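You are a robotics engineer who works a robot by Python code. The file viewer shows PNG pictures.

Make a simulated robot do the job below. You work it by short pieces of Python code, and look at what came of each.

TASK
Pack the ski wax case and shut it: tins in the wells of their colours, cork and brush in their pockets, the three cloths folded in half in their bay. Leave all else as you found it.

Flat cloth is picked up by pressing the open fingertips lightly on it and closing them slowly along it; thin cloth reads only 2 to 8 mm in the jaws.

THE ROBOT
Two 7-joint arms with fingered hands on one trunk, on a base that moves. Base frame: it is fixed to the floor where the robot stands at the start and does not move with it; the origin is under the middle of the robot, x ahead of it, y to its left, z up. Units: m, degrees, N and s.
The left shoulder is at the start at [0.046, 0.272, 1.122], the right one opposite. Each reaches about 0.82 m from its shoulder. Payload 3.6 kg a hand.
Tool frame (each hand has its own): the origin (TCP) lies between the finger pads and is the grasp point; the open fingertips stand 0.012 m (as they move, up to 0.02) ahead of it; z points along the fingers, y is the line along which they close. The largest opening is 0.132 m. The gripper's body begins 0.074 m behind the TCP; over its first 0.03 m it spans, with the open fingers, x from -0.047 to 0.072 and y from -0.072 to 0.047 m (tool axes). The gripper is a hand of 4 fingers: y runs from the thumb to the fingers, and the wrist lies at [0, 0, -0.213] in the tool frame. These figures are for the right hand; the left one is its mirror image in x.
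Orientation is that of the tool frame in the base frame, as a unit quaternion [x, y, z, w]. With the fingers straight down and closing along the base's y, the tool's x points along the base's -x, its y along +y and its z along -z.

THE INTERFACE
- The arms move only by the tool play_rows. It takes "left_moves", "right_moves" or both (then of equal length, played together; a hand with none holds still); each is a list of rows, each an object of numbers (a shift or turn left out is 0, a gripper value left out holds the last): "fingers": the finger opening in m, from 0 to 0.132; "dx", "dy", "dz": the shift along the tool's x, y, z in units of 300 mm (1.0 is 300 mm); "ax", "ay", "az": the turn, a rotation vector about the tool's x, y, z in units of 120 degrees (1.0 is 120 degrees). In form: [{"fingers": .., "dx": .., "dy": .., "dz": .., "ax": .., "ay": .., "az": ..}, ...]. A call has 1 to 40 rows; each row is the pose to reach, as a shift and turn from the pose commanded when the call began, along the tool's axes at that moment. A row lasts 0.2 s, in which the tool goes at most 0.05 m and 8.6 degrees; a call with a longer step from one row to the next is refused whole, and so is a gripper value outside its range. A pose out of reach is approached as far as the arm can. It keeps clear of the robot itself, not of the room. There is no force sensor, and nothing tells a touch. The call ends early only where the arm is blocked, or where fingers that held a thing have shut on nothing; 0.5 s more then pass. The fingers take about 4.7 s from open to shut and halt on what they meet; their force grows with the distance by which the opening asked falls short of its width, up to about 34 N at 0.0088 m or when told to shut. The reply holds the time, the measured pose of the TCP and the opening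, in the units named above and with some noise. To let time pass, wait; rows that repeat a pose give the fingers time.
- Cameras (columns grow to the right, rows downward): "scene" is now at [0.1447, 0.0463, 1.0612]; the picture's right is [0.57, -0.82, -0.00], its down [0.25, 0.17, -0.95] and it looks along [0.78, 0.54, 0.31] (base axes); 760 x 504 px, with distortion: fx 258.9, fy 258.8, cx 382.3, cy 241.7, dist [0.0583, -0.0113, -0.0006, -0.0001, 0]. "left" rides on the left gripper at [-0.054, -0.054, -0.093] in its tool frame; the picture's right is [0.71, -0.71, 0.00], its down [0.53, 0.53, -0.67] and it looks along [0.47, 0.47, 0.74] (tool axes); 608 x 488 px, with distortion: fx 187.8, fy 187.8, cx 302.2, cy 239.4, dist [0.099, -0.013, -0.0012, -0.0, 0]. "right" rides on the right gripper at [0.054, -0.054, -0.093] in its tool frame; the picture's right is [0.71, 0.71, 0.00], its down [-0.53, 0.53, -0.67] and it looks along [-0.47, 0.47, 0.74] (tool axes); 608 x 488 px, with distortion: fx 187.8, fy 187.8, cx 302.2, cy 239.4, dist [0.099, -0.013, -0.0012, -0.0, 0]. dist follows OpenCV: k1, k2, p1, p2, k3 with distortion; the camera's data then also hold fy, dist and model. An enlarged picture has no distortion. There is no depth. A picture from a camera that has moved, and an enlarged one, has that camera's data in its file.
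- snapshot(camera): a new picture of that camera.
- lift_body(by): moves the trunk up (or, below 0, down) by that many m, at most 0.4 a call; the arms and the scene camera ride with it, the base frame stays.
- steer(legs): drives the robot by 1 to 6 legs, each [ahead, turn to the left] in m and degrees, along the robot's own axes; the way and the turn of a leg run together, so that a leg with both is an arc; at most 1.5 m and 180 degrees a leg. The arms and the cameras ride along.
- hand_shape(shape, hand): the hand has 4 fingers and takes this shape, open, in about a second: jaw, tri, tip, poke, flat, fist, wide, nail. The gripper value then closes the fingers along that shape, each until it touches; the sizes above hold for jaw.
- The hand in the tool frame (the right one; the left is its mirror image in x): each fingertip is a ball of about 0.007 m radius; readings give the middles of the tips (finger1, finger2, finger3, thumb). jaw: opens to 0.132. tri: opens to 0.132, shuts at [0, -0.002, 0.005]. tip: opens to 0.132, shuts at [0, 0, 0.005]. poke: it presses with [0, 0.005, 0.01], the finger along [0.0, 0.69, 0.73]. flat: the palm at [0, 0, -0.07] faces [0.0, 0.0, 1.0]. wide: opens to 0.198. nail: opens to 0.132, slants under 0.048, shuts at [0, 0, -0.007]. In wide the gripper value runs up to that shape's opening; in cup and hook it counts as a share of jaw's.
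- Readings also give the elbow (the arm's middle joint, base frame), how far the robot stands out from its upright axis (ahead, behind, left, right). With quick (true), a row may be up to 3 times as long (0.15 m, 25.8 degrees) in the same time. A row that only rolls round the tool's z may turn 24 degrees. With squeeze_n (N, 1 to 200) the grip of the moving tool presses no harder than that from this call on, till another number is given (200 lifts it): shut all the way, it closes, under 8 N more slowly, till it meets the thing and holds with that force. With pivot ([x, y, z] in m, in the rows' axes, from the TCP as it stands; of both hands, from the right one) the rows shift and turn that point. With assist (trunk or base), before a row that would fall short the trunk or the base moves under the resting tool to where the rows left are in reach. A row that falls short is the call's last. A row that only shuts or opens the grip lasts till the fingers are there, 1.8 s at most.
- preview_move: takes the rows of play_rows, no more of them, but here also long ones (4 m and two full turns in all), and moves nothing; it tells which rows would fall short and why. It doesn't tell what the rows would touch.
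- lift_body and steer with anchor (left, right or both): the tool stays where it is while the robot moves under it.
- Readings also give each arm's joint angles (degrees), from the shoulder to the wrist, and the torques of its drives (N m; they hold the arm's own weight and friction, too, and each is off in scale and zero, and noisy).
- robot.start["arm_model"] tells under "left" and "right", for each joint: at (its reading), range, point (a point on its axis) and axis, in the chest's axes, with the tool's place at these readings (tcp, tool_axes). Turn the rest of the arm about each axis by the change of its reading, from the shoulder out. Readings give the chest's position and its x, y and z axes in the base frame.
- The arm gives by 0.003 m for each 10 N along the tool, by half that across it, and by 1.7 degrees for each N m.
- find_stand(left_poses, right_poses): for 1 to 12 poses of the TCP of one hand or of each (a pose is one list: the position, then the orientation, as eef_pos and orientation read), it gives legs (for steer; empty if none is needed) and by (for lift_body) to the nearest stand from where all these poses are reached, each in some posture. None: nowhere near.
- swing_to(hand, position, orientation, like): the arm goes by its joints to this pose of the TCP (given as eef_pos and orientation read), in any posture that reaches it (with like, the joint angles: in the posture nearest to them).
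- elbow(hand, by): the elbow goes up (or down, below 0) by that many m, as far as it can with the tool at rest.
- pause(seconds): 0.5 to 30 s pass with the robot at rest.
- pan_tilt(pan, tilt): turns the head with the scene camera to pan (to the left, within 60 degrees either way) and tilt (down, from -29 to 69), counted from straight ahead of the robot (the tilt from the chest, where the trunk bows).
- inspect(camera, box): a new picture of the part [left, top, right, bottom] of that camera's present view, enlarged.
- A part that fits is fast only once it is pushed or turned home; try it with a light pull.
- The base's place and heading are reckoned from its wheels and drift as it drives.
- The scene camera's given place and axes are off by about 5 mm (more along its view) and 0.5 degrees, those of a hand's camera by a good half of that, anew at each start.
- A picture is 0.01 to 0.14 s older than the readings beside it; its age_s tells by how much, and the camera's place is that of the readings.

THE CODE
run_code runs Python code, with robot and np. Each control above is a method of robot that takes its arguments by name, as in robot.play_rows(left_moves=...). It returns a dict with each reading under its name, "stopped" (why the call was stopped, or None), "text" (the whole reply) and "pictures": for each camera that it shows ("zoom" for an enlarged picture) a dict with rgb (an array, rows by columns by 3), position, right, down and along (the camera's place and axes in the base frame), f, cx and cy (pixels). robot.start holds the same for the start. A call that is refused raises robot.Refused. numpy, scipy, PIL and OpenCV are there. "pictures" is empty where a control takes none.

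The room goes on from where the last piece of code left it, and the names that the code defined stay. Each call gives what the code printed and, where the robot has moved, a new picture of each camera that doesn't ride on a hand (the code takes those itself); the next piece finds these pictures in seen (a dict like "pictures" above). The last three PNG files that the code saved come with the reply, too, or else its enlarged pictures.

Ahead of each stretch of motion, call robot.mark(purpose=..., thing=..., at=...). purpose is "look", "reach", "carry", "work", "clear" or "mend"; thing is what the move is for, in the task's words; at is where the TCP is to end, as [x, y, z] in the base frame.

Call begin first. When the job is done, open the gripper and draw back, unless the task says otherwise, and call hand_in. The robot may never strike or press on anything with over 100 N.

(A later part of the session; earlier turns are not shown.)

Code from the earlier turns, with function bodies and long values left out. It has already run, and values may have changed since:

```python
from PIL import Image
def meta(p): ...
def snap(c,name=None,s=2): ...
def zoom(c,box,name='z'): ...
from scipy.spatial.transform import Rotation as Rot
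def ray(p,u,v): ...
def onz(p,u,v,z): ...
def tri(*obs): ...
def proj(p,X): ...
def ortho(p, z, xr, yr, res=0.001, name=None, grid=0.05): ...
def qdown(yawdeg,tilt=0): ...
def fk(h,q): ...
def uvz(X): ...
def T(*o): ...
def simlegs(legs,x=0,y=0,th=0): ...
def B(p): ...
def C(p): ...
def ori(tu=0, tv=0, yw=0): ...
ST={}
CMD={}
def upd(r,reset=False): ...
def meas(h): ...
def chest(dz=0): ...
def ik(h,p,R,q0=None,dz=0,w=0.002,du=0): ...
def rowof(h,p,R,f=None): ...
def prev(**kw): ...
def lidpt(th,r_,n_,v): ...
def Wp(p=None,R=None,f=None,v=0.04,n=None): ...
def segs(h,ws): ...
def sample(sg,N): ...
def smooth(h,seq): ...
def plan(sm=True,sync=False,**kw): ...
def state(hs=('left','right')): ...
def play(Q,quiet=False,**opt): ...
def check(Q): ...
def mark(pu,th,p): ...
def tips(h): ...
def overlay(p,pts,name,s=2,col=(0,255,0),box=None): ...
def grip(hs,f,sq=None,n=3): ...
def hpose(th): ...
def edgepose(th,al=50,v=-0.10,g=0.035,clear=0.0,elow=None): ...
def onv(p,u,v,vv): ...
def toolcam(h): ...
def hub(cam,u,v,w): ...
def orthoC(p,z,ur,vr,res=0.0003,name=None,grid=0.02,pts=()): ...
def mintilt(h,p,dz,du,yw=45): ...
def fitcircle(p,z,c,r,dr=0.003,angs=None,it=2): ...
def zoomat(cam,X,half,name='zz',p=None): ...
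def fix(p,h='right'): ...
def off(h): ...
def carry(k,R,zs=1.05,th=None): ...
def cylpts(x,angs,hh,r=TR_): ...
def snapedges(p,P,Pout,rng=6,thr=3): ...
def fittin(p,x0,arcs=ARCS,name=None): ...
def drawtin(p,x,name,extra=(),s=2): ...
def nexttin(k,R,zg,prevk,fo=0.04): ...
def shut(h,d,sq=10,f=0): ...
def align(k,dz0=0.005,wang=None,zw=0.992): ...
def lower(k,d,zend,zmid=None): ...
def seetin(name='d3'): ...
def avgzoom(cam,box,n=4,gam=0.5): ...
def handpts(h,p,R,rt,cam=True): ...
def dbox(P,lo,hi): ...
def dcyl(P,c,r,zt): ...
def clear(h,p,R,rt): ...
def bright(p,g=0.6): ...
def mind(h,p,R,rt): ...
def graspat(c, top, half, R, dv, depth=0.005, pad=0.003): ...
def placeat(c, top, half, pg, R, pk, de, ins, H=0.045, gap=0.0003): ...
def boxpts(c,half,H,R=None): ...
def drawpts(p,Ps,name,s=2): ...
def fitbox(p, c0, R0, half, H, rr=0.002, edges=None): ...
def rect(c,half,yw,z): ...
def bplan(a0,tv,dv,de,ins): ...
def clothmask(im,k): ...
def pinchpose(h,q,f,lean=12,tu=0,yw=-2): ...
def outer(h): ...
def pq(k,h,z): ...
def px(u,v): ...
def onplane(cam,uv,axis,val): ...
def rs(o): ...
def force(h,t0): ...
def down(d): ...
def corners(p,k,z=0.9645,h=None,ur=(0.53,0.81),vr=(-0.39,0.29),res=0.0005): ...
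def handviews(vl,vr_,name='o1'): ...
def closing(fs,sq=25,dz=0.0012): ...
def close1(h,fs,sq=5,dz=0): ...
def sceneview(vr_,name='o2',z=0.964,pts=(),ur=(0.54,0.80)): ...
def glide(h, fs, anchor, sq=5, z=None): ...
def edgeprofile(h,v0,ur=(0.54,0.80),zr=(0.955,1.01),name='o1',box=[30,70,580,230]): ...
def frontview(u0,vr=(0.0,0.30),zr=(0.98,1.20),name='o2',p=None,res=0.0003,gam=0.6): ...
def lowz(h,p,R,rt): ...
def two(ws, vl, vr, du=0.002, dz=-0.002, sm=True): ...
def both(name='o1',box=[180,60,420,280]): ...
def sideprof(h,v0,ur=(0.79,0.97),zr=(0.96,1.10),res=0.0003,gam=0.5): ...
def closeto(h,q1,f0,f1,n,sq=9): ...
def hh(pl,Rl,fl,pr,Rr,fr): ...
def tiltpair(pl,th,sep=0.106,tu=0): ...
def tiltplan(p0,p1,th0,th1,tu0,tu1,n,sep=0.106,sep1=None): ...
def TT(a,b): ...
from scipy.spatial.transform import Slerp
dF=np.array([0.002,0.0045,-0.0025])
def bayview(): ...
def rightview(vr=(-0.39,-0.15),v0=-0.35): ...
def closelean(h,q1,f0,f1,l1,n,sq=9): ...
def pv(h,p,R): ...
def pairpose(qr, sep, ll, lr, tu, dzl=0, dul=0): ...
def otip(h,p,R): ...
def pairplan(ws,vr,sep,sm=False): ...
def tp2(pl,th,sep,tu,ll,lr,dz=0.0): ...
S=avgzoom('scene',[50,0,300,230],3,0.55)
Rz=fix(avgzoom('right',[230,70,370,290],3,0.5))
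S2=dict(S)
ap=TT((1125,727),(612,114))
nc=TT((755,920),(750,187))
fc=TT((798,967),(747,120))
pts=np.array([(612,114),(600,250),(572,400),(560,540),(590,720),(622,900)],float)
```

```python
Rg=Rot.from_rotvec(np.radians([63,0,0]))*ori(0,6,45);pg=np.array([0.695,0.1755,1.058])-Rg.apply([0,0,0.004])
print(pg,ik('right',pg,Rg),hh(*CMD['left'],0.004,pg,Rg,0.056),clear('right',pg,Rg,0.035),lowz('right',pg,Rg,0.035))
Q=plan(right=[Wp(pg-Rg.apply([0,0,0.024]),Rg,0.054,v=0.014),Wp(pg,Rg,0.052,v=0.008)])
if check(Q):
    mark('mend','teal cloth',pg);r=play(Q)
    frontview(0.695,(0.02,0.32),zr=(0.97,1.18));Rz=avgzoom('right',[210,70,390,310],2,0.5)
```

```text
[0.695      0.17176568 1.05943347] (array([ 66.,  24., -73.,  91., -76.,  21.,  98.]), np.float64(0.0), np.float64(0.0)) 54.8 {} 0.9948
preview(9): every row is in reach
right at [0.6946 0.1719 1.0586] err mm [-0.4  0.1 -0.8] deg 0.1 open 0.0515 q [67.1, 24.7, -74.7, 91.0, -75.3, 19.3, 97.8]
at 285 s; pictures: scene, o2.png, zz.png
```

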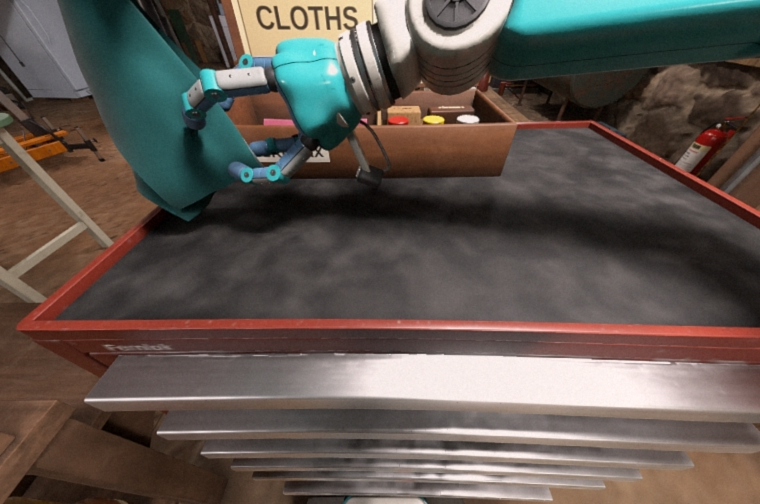

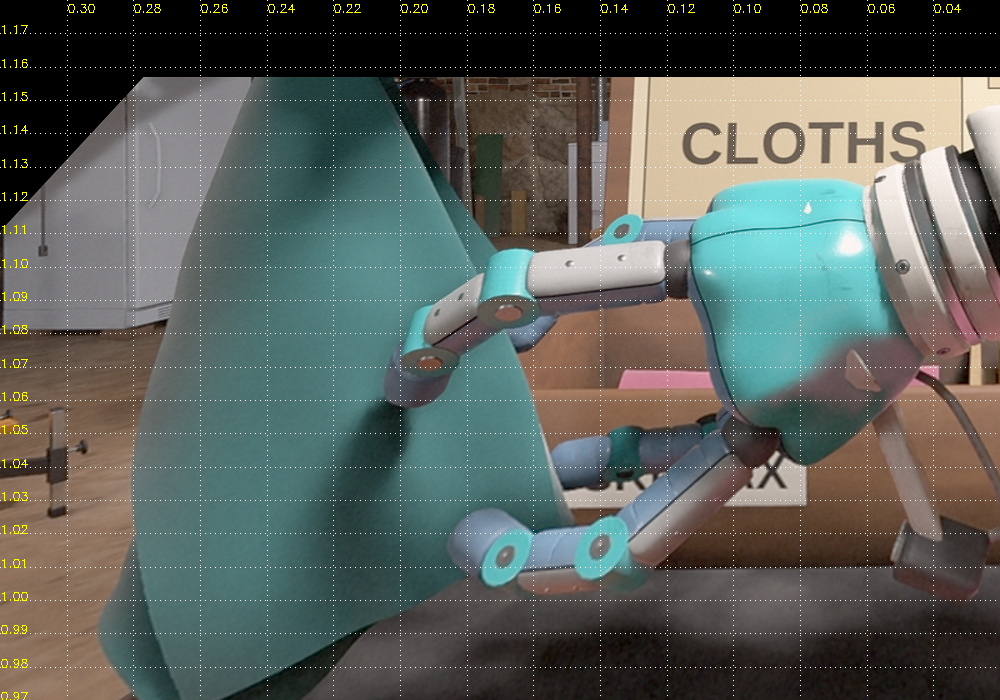

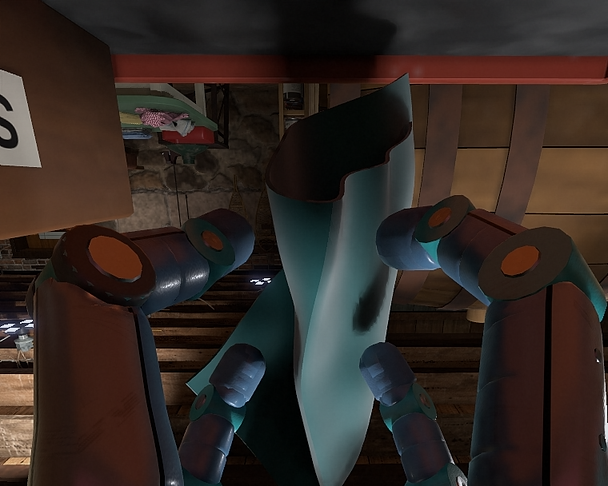

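```python
pg2=pg+Rg.apply([0,0,0.003]);mark('mend','teal cloth',pg2)
r=play({'right':[(pg+(pg2-pg)*min(1,(i+1)/3),Rg,f) for i,f in enumerate(np.linspace(0.048,0.0,11))]},squeeze_n=9)
frontview(0.695,(0.02,0.32),zr=(0.97,1.18));Rz=avgzoom('right',[210,70,390,310],2,0.5);print(ST['right_fingertips'])
```

```text
right at [0.695  0.1744 1.0576] err mm [ 0.  -0.1 -0.8] deg 0.1 open 0.0176 q [67.1, 24.2, -74.7, 90.5, -75.3, 19.3, 97.7]
[[0.008, 0.0009, 0.0009], [-0.0004, 0.0092, 0.002], [-0.0102, 0.0007, 0.0019], [-0.0005, -0.0106, 0.0029]]
at 290 s; pictures: scene, o2.png, zz.png
```

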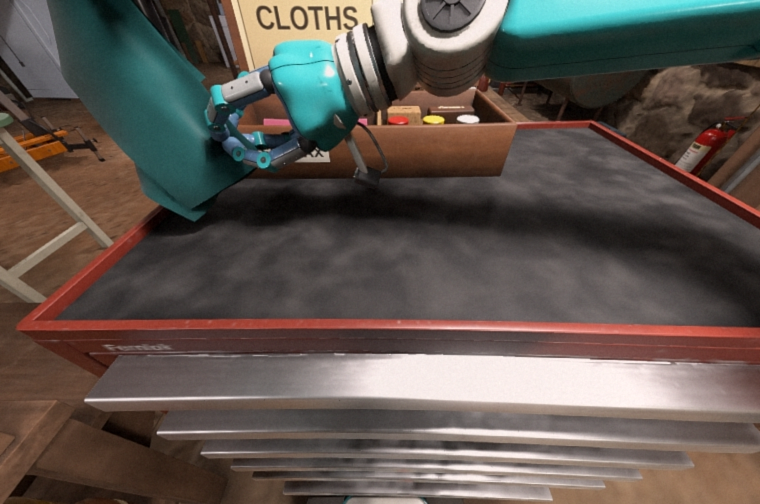

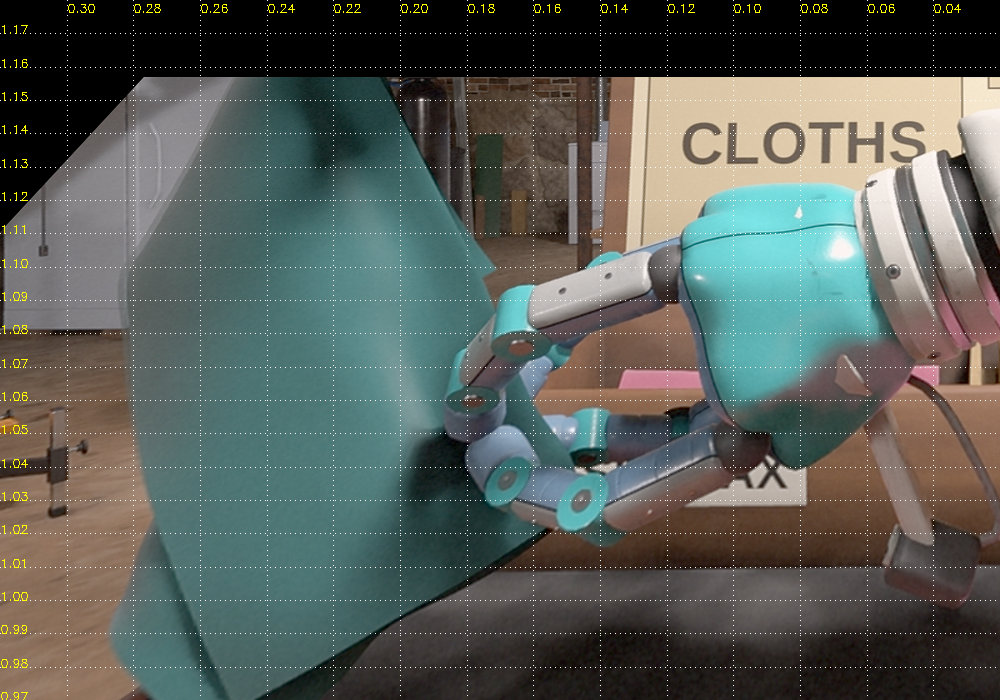

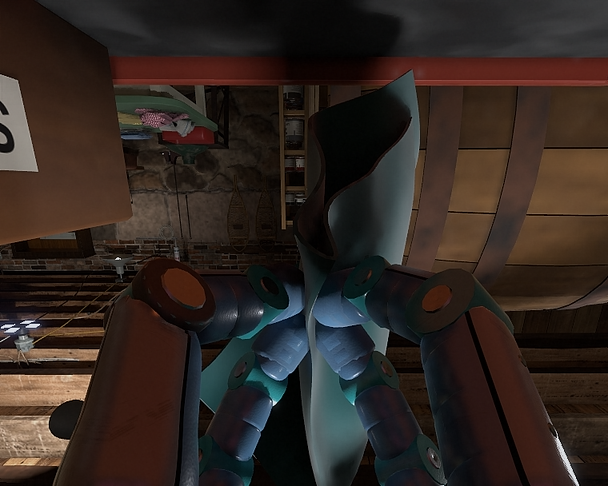

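```python
pl0,Rl0=CMD['left'];pr0,Rr0=CMD['right'];oL=np.array([-0.0045,-0.0045,0.003]);oR=np.array([0,0,0.002])
ql0=pl0+Rl0.apply(oL);qr0=pr0+Rr0.apply(oR);d0=qr0-(ql0-dF);L0=np.linalg.norm(d0[1:]);a0=np.arctan2(-d0[2],-d0[1]);print(ql0,d0,L0,np.degrees(a0))
ql1=np.array([0.733,0.214,1.160]);Rl1=ori(10,-15,135);Rr1=ori(10,6,45)
sl=Slerp([0,1],Rot.concatenate([Rl0,Rl1]));sr=Slerp([0,1],Rot.concatenate([Rr0,Rr1]));Q=dict(left=[],right=[]);n=14
for i in range(1,n+1):
    s=i/n;s=s*s*(3-2*s);a=a0*(1-s)+np.radians(-1.5)*s;q=ql0*(1-s)+ql1*s;L_=L0-0.001*s
    Q['left'].append((q-sl(s).apply(oL),sl(s),0.0));Q['right'].append((q-dF+[d0[0]*(1-s),-L_*np.cos(a),-L_*np.sin(a)]-sr(s).apply(oR),sr(s),0.0))
if check(Q):
    mark('carry','teal cloth',[0.73,0.15,1.166]);r=play(Q,squeeze_n=9)
    frontview(0.727,zr=(1.02,1.18),gam=0.5);both(box=[170,30,430,270]);
```

```text
[0.69       0.20900009 1.17570618] [ 0.007      -0.02806651 -0.12056455] 0.12378828482812146 76.8953729779079
preview(14): every row is in reach
left at [0.7315 0.2083 1.1648] err mm [-0.8 -0.3  0.3] deg 0.3 open 0.009 q [100.2, 68.4, -86.5, 111.8, -73.4, 64.9, 107.1]
right at [0.7303 0.0875 1.1667] err mm [-0.4  0.9 -1. ] deg 0.4 open 0.0154 q [115.0, 21.7, -90.3, 80.3, -70.9, 70.9, 123.9]
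at 295 s; pictures: scene, o2.png, zz.png, o1.png
```

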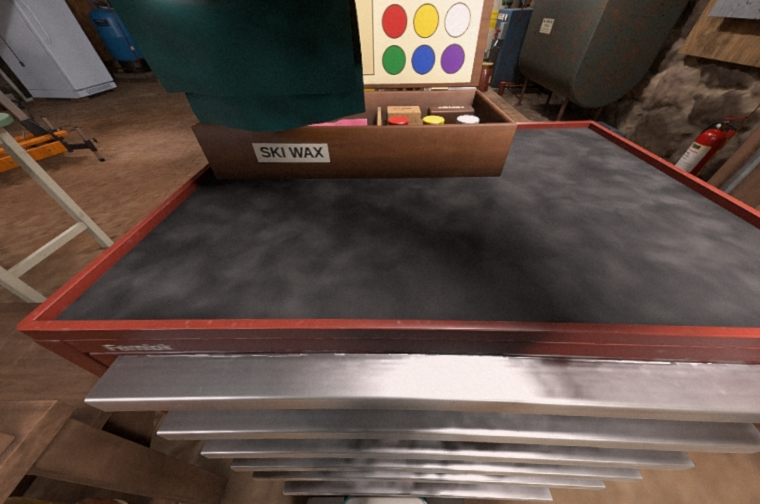

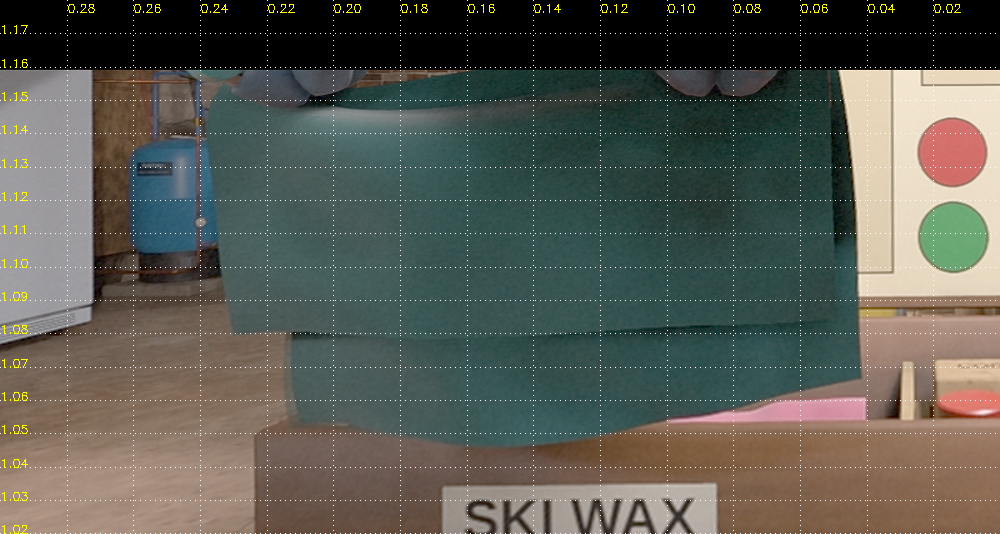

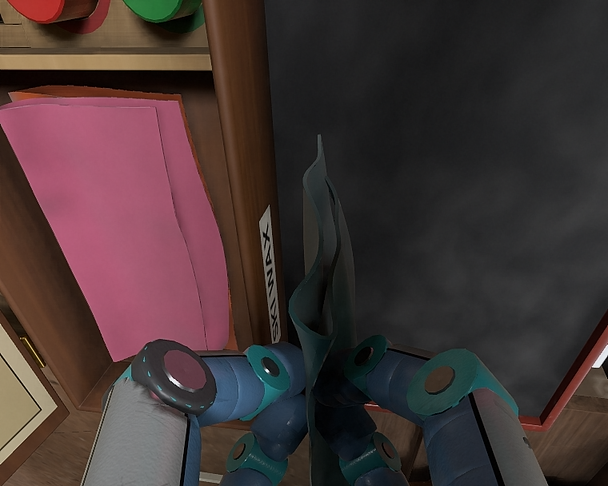

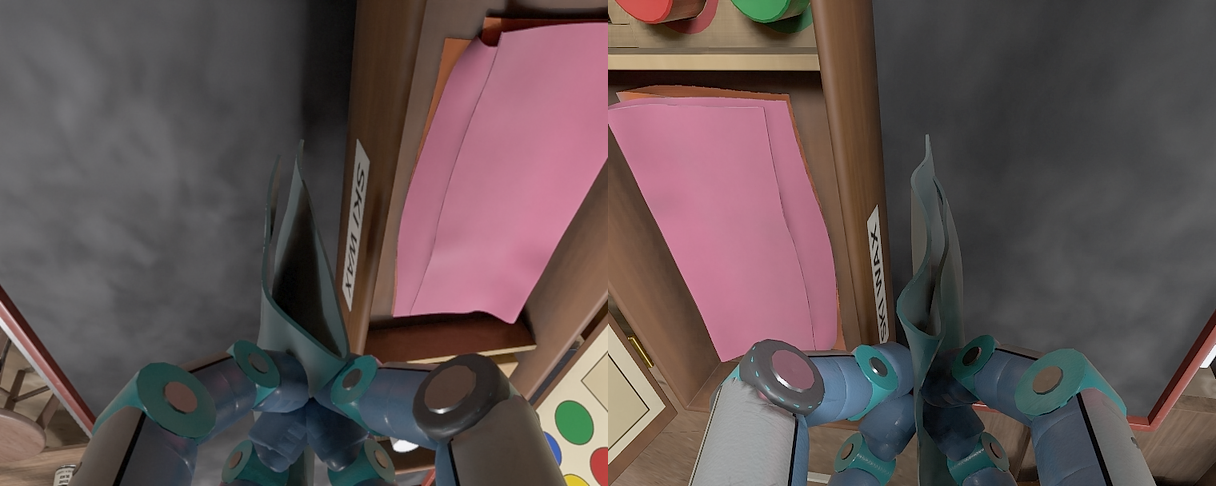

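```python
ws=[(0.828,1.167,13,14,7,0,0,0.025),(0.818,1.104,14,13,7,0,0,0.018),(0.819,1.094,14,13,7,0,0,0.008),(0.842,1.078,16,12,7,0,0,0.009),(0.842,1.066,16,12,7,0,0,0.007),(0.828,1.058,16,12,7,0,0,0.007)]
Q=pairplan(ws,0.088,0.119)
if check(Q):
    mark('carry','teal cloth',[0.828,0.148,1.058]);r=play(Q,squeeze_n=9)
    a=sideprof('left',0.232,(0.78,0.90),(0.96,1.08),res=0.0002);b=sideprof('right',0.05,(0.78,0.90),(0.96,1.08),res=0.0002)
    Image.fromarray(np.hstack([a,b])).save('o2.png');both(box=[170,30,430,270]);
```

```text
[]
preview(16): every row is in reach
left at [0.8287 0.2075 1.0557] err mm [-1.3  0.5 -0.3] deg 0.3 open 0.009 q [90.5, 54.5, -93.0, 93.3, -87.0, 54.2, 102.4]
right at [0.8278 0.0888 1.0576] err mm [-0.2  0.8 -0.4] deg 0.2 open 0.0149 q [102.7, 11.5, -97.3, 60.0, -80.4, 60.3, 113.7]
at 299 s; pictures: scene, o2.png, zz.png, o1.png
```

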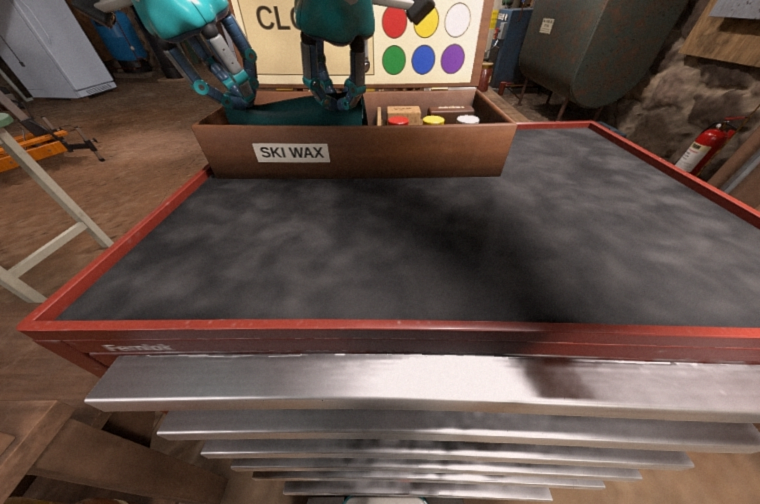

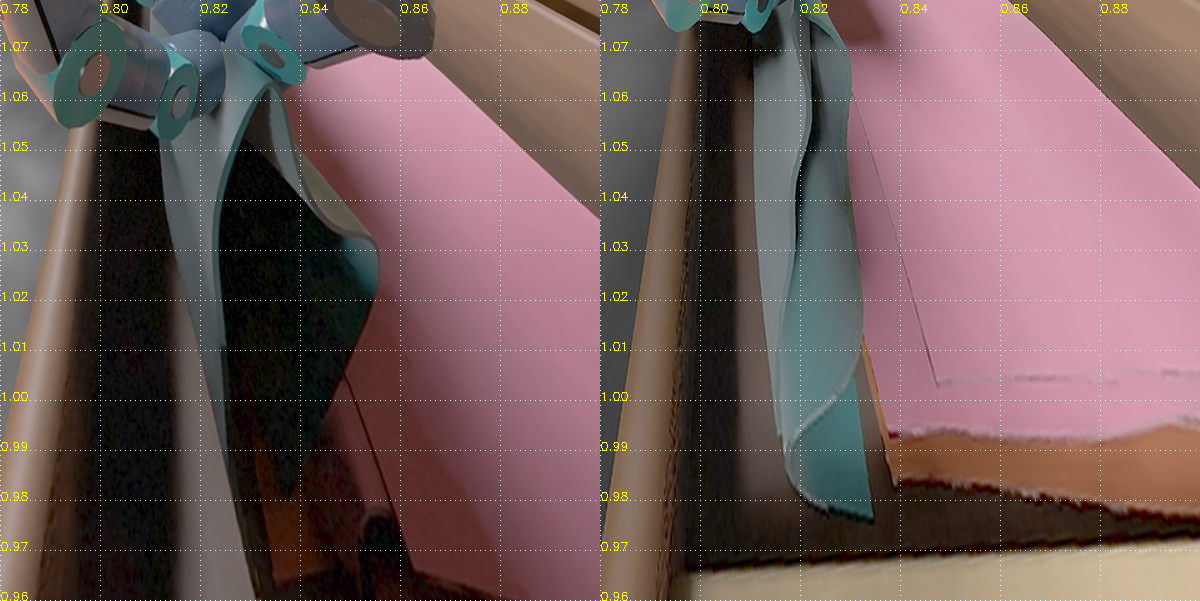

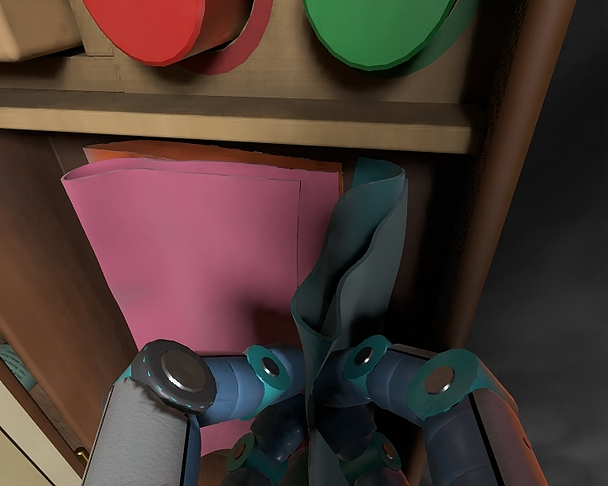

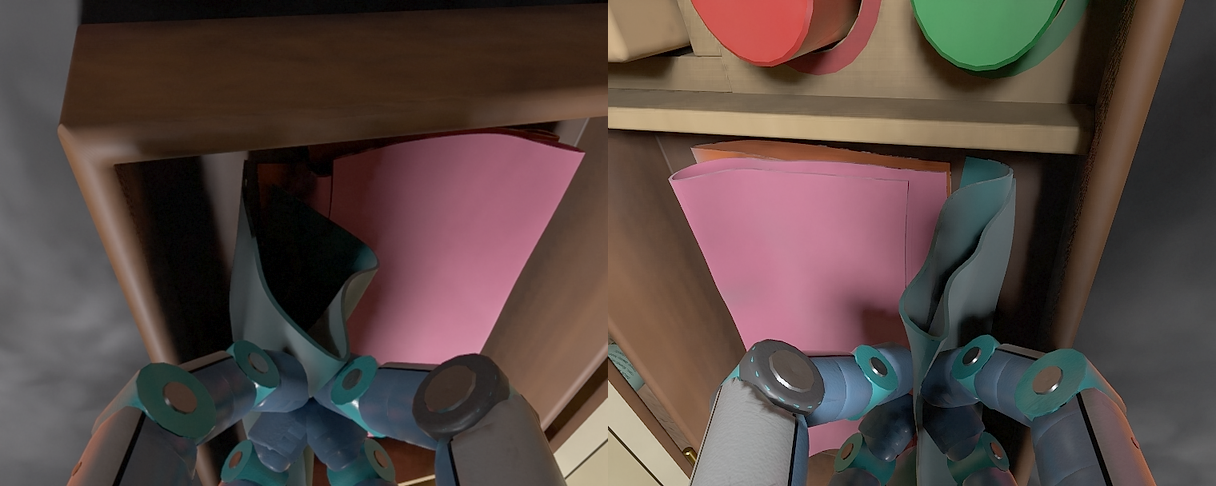

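```python
ws=[(0.842,1.069,17,12,8,-0.010,0,0.007),(0.860,1.060,18,11,8,-0.006,-0.002,0.007),(0.864,1.050,19,10,9,-0.003,0,0.007)]
Q=pairplan(ws,0.088,0.118)
if check(Q):
    mark('carry','teal cloth',[0.864,0.148,1.05]);r=play(Q,squeeze_n=9)
    a=sideprof('left',0.232,(0.80,0.92),(0.96,1.08),res=0.0002);b=sideprof('right',0.05,(0.80,0.92),(0.96,1.08),res=0.0002)
    Image.fromarray(np.hstack([a,b])).save('o2.png');both(box=[170,30,430,270]);
```

```text
[]
preview(7): every row is in reach
left at [0.8654 0.2065 1.0448] err mm [-0.6  0.5 -0.2] deg 0.3 open 0.009 q [89.7, 49.6, -93.5, 85.1, -89.6, 53.3, 100.6]
right at [0.8637 0.089  1.0495] err mm [-0.3  1.  -0.5] deg 0.3 open 0.0147 q [100.0, 9.1, -97.1, 51.5, -81.5, 57.2, 108.1]
at 301 s; pictures: scene, o2.png, zz.png, o1.png
```

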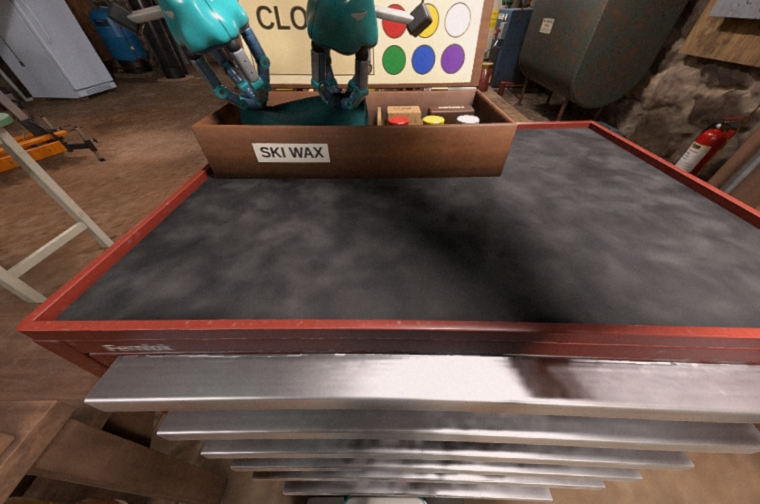

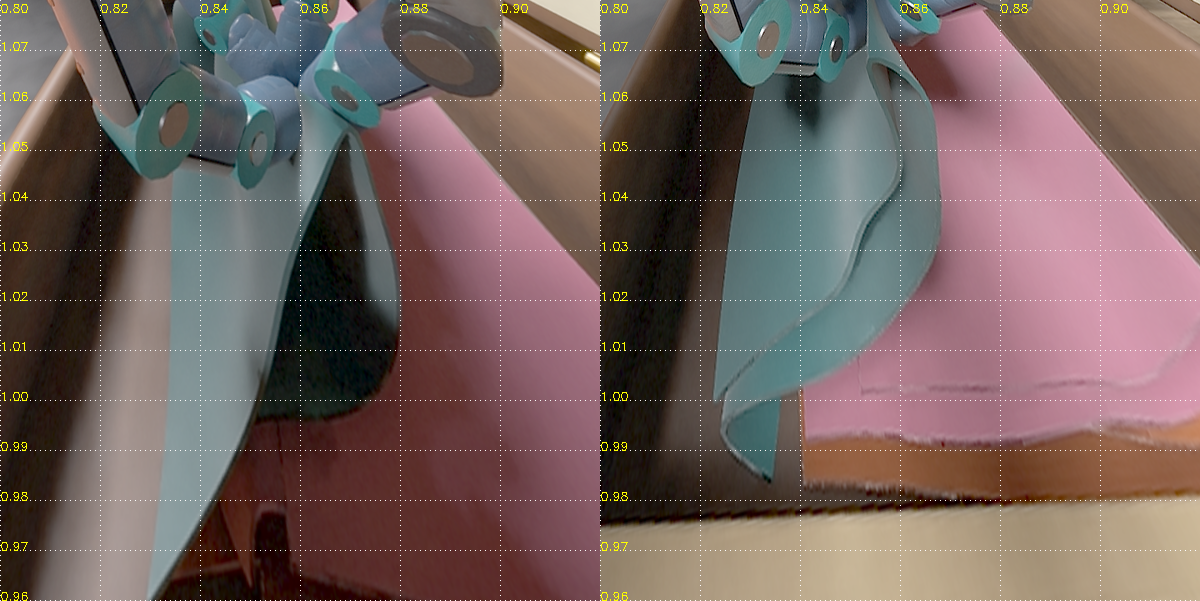

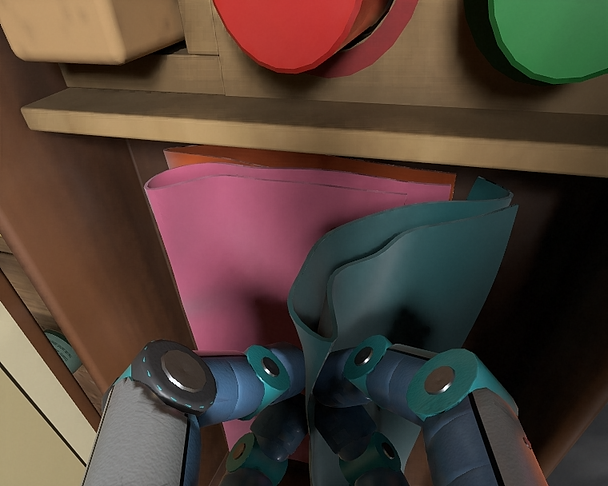

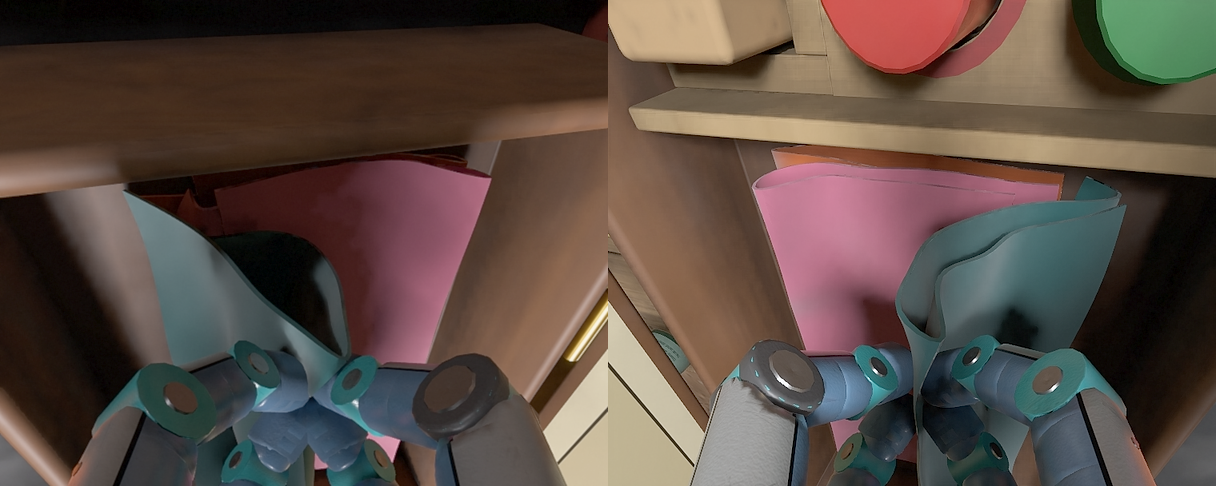

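```python
ws=[(0.884,1.053,21,9,10,-0.008,-0.004,0.007),(0.902,1.053,24,8,11,-0.012,-0.008,0.007)]
Q=pairplan(ws,0.089,0.116)
if check(Q):
    mark('carry','teal cloth',[0.90,0.148,1.045]);r=play(Q,squeeze_n=9)
    a=sideprof('left',0.232,(0.80,0.94),(0.96,1.08),res=0.00025);b=sideprof('right',0.05,(0.80,0.94),(0.96,1.08),res=0.00025)
    Image.fromarray(np.hstack([a,b])).save('o2.png');both(box=[170,30,470,290]);
```

```text
[]
preview(6): every row is in reach
left at [0.8948 0.2051 1.0385] err mm [-1.2  0.1 -0.5] deg 0.3 open 0.009 q [89.3, 46.3, -94.7, 80.6, -95.2, 50.5, 102.5]
right at [0.9017 0.0901 1.0526] err mm [-0.3  1.1 -0.4] deg 0.2 open 0.0147 q [98.2, 5.8, -96.8, 41.7, -82.7, 53.6, 102.9]
at 303 s; pictures: scene, o2.png, zz.png, o1.png
```

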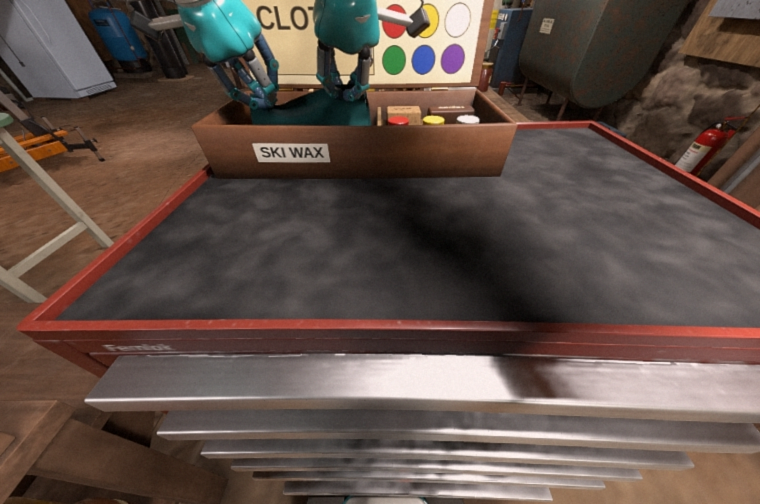

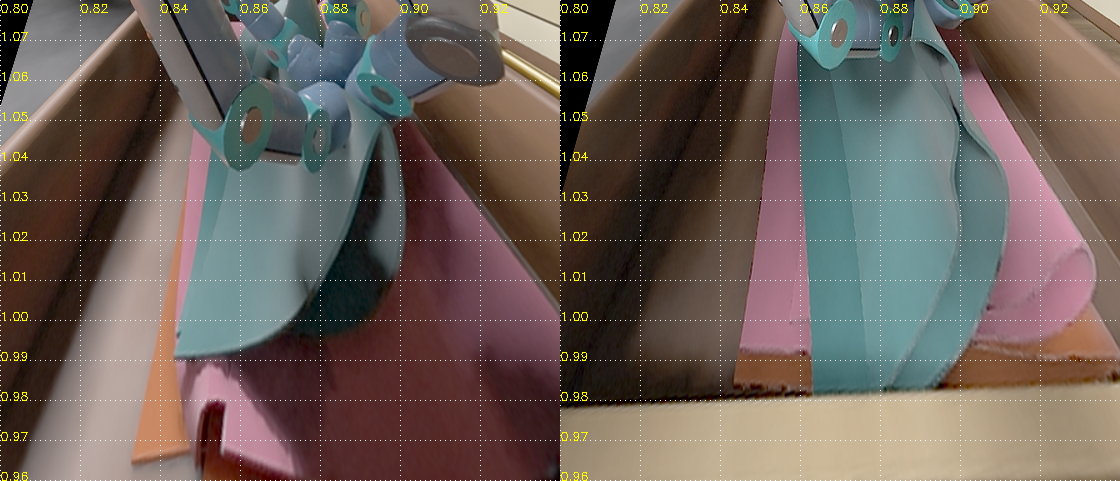

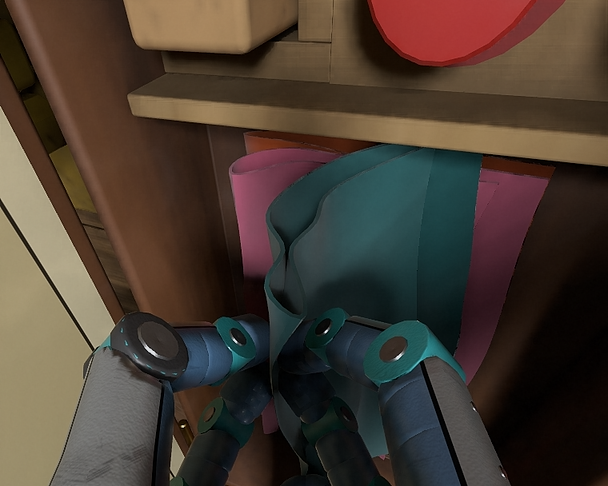

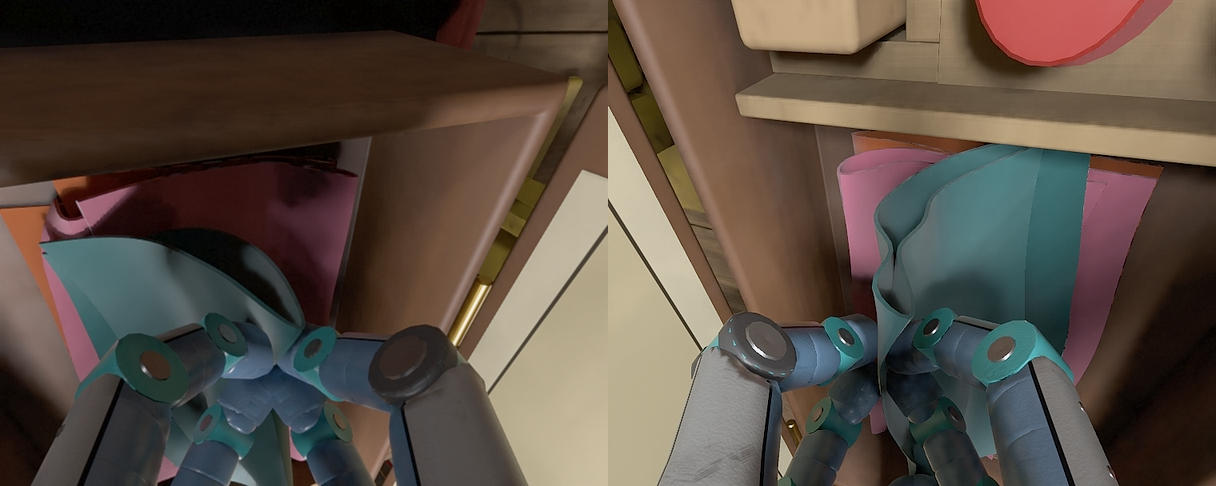

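```python
ws=[(0.884,1.080,21,9,10,-0.004,-0.004,0.016),(0.856,1.108,17,11,8,0,0,0.016),(0.826,1.110,15,13,7,0.003,0,0.012),(0.827,1.095,15,13,7,0.004,0,0.008),(0.844,1.074,16,12,7,0.004,0,0.009),(0.852,1.061,18,11,8,0.003,0,0.008),(0.864,1.049,19,10,9,0.0,0,0.008)]
Q=pairplan(ws,0.091,0.117)
if check(Q):
    mark('mend','teal cloth',[0.864,0.15,1.049]);r=play(Q,squeeze_n=9)
    a=sideprof('left',0.232,(0.80,0.92),(0.96,1.08),res=0.0002);b=sideprof('right',0.05,(0.80,0.92),(0.96,1.08),res=0.0002)
    Image.fromarray(np.hstack([a,b])).save('o2.png');both(box=[170,30,470,290]);
```

```text
[]
preview(17): every row is in reach
left at [0.8648 0.2082 1.0463] err mm [-1.2  0.2 -0.7] deg 0.3 open 0.009 q [90.1, 50.0, -93.7, 85.2, -88.8, 53.3, 99.8]
right at [0.8635 0.0916 1.0485] err mm [-0.5  0.6 -0.5] deg 0.1 open 0.0147 q [99.8, 8.2, -96.7, 50.0, -81.4, 58.1, 107.7]
at 307 s; pictures: scene, o2.png, zz.png, o1.png
```

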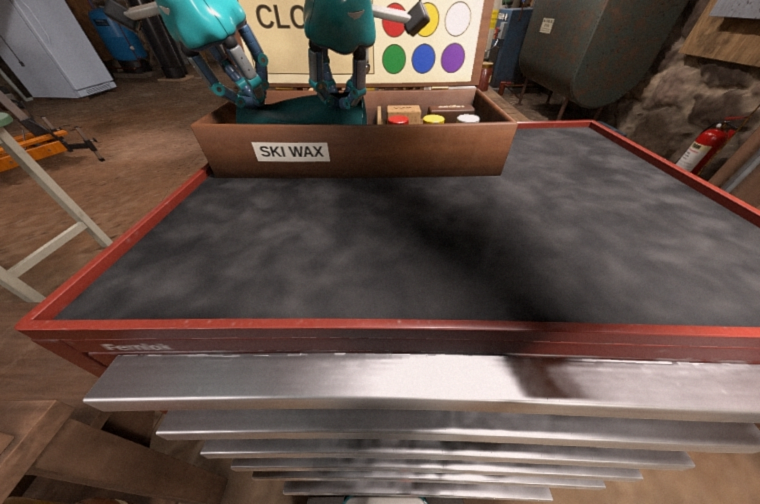

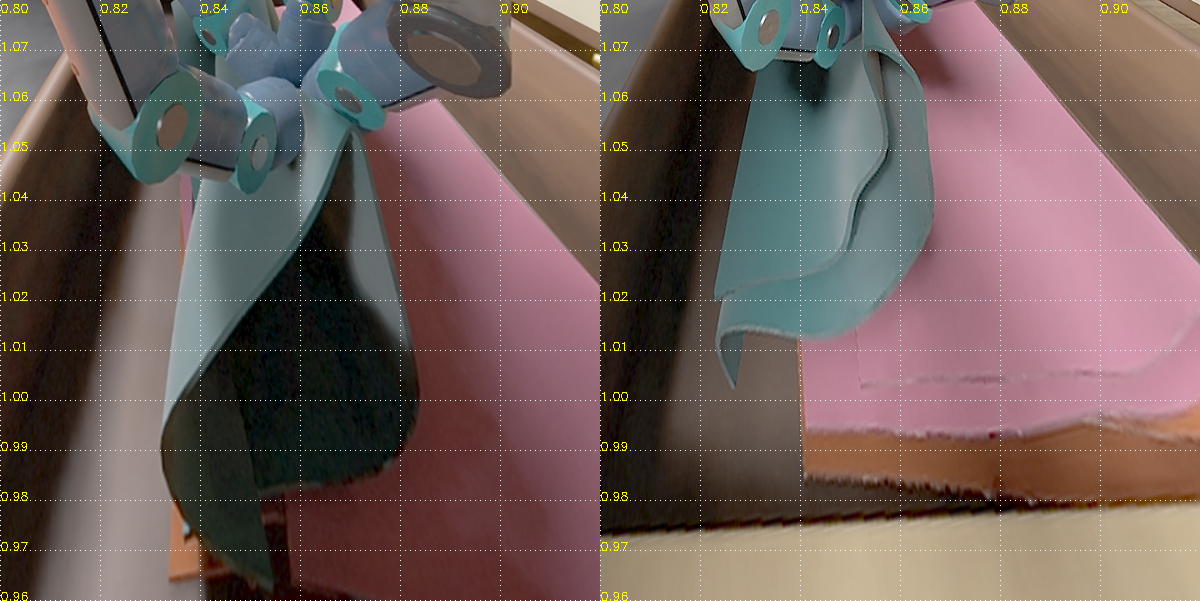

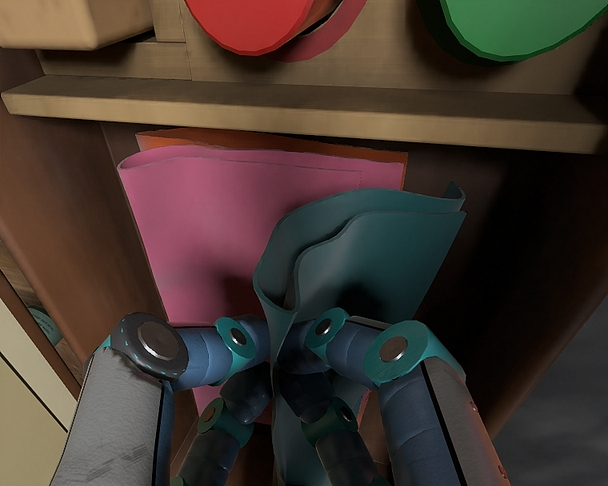

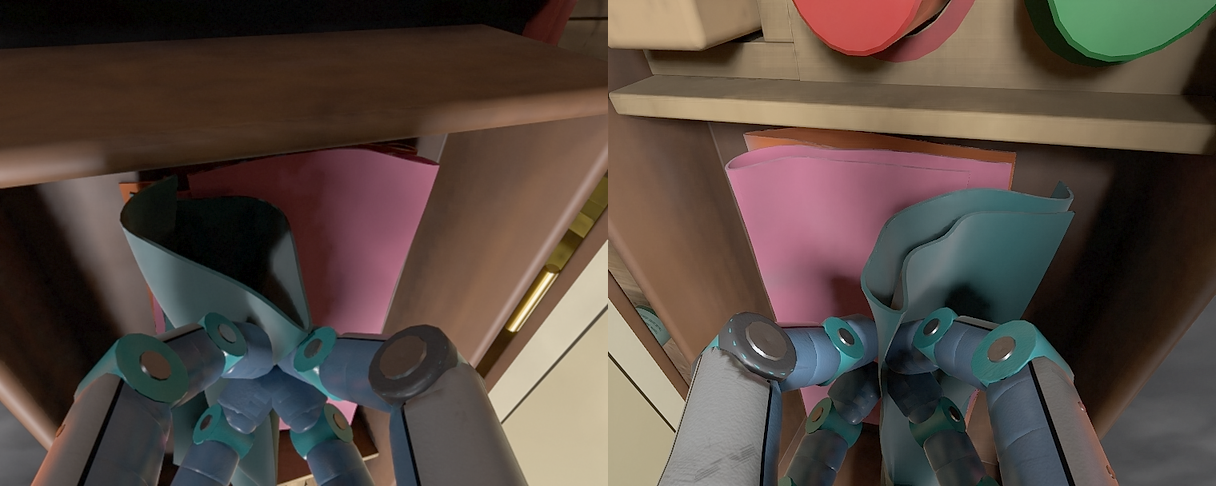

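```python
ws=[(0.877,1.046,21,9,10,0.0,0.008,0.008),(0.888,1.042,23,7,11,0.0,0.014,0.008)]
Q=pairplan(ws,0.091,0.114)
if check(Q):
    mark('carry','teal cloth',[0.895,0.15,1.042]);r=play(Q,squeeze_n=9)
    a=sideprof('left',0.232,(0.80,0.94),(0.96,1.08),res=0.00025);b=sideprof('right',0.055,(0.80,0.94),(0.96,1.08),res=0.00025)
    Image.fromarray(np.hstack([a,b])).save('o2.png');both(box=[140,30,470,290]);
```

```text
[]
preview(5): every row is in reach
left at [0.903  0.2051 1.0392] err mm [-1.   0.1 -0.8] deg 0.1 open 0.009 q [89.8, 44.4, -94.6, 76.6, -92.7, 52.1, 99.2]
right at [0.8882 0.0915 1.0416] err mm [ 0.2  0.5 -0.4] deg 0.1 open 0.0147 q [98.1, 7.1, -97.4, 46.5, -83.9, 53.1, 106.7]
at 308 s; pictures: scene, o2.png, zz.png, o1.png
```

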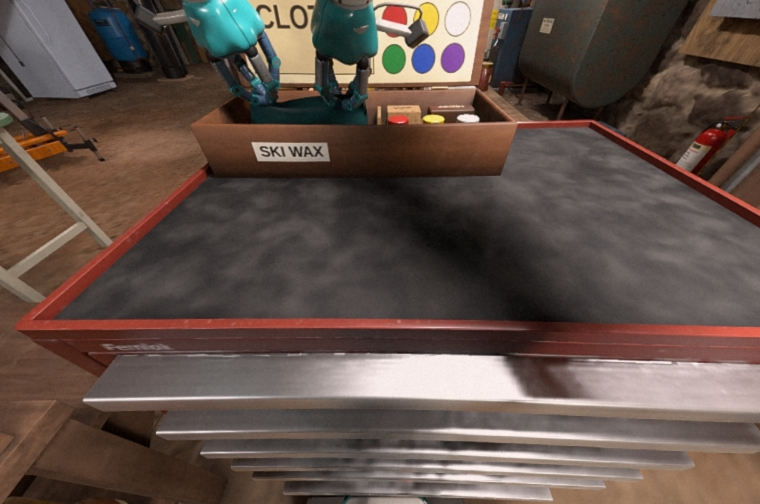

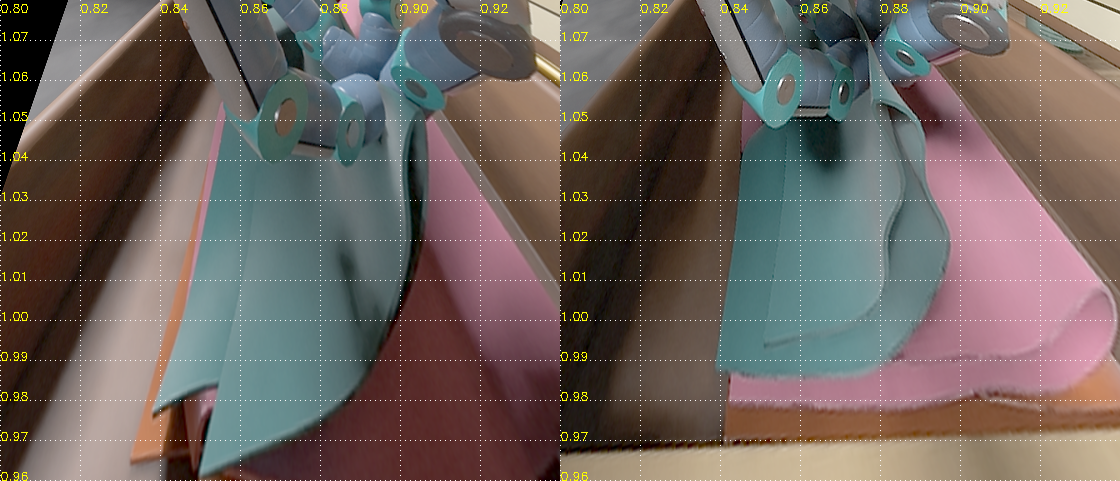

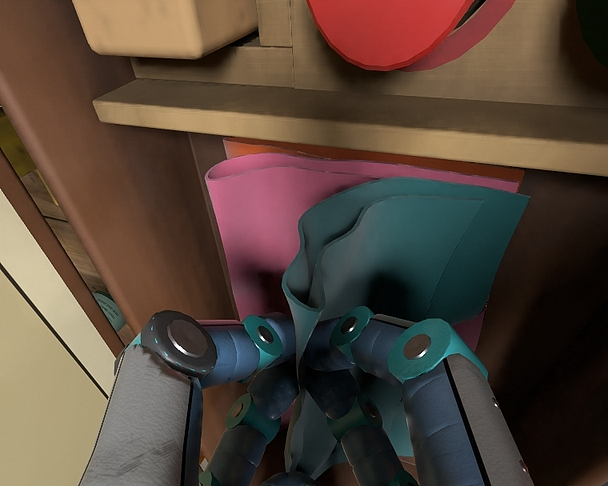

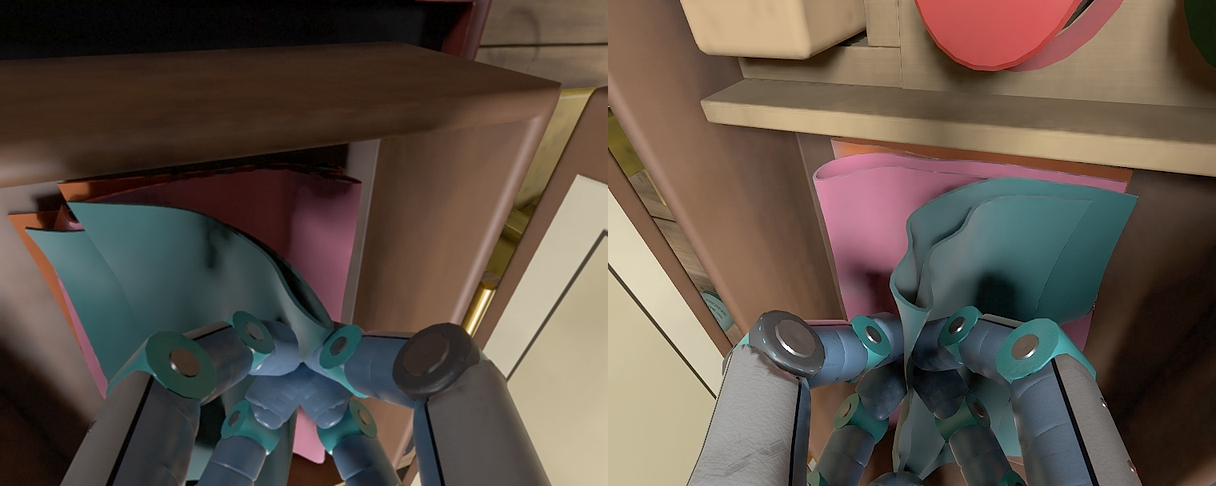

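```python
ws=[(0.906,1.024,25,4,12,0.0,0.010,0.010),(0.918,1.011,26,2,12,0.0,0.007,0.008)]
Q=pairplan(ws,0.092,0.112,sm=True)
if check(Q):
    mark('carry','teal cloth',[0.922,0.15,1.011]);r=play(Q,squeeze_n=9)
    both(box=[150,20,470,280]);
```

```text
[]
preview(7): every row is in reach
left at [0.9261 0.2041 1.0085] err mm [-0.9  0.1 -0.5] deg 0.4 open 0.009 q [88.4, 37.9, -97.5, 68.9, -98.2, 51.3, 101.2]
right at [0.9185 0.0927 1.0103] err mm [ 0.5  0.7 -0.7] deg 0.1 open 0.0147 q [92.6, -0.7, -96.4, 29.3, -83.5, 49.7, 96.4]
at 310 s; pictures: scene, zz.png, o1.png
```

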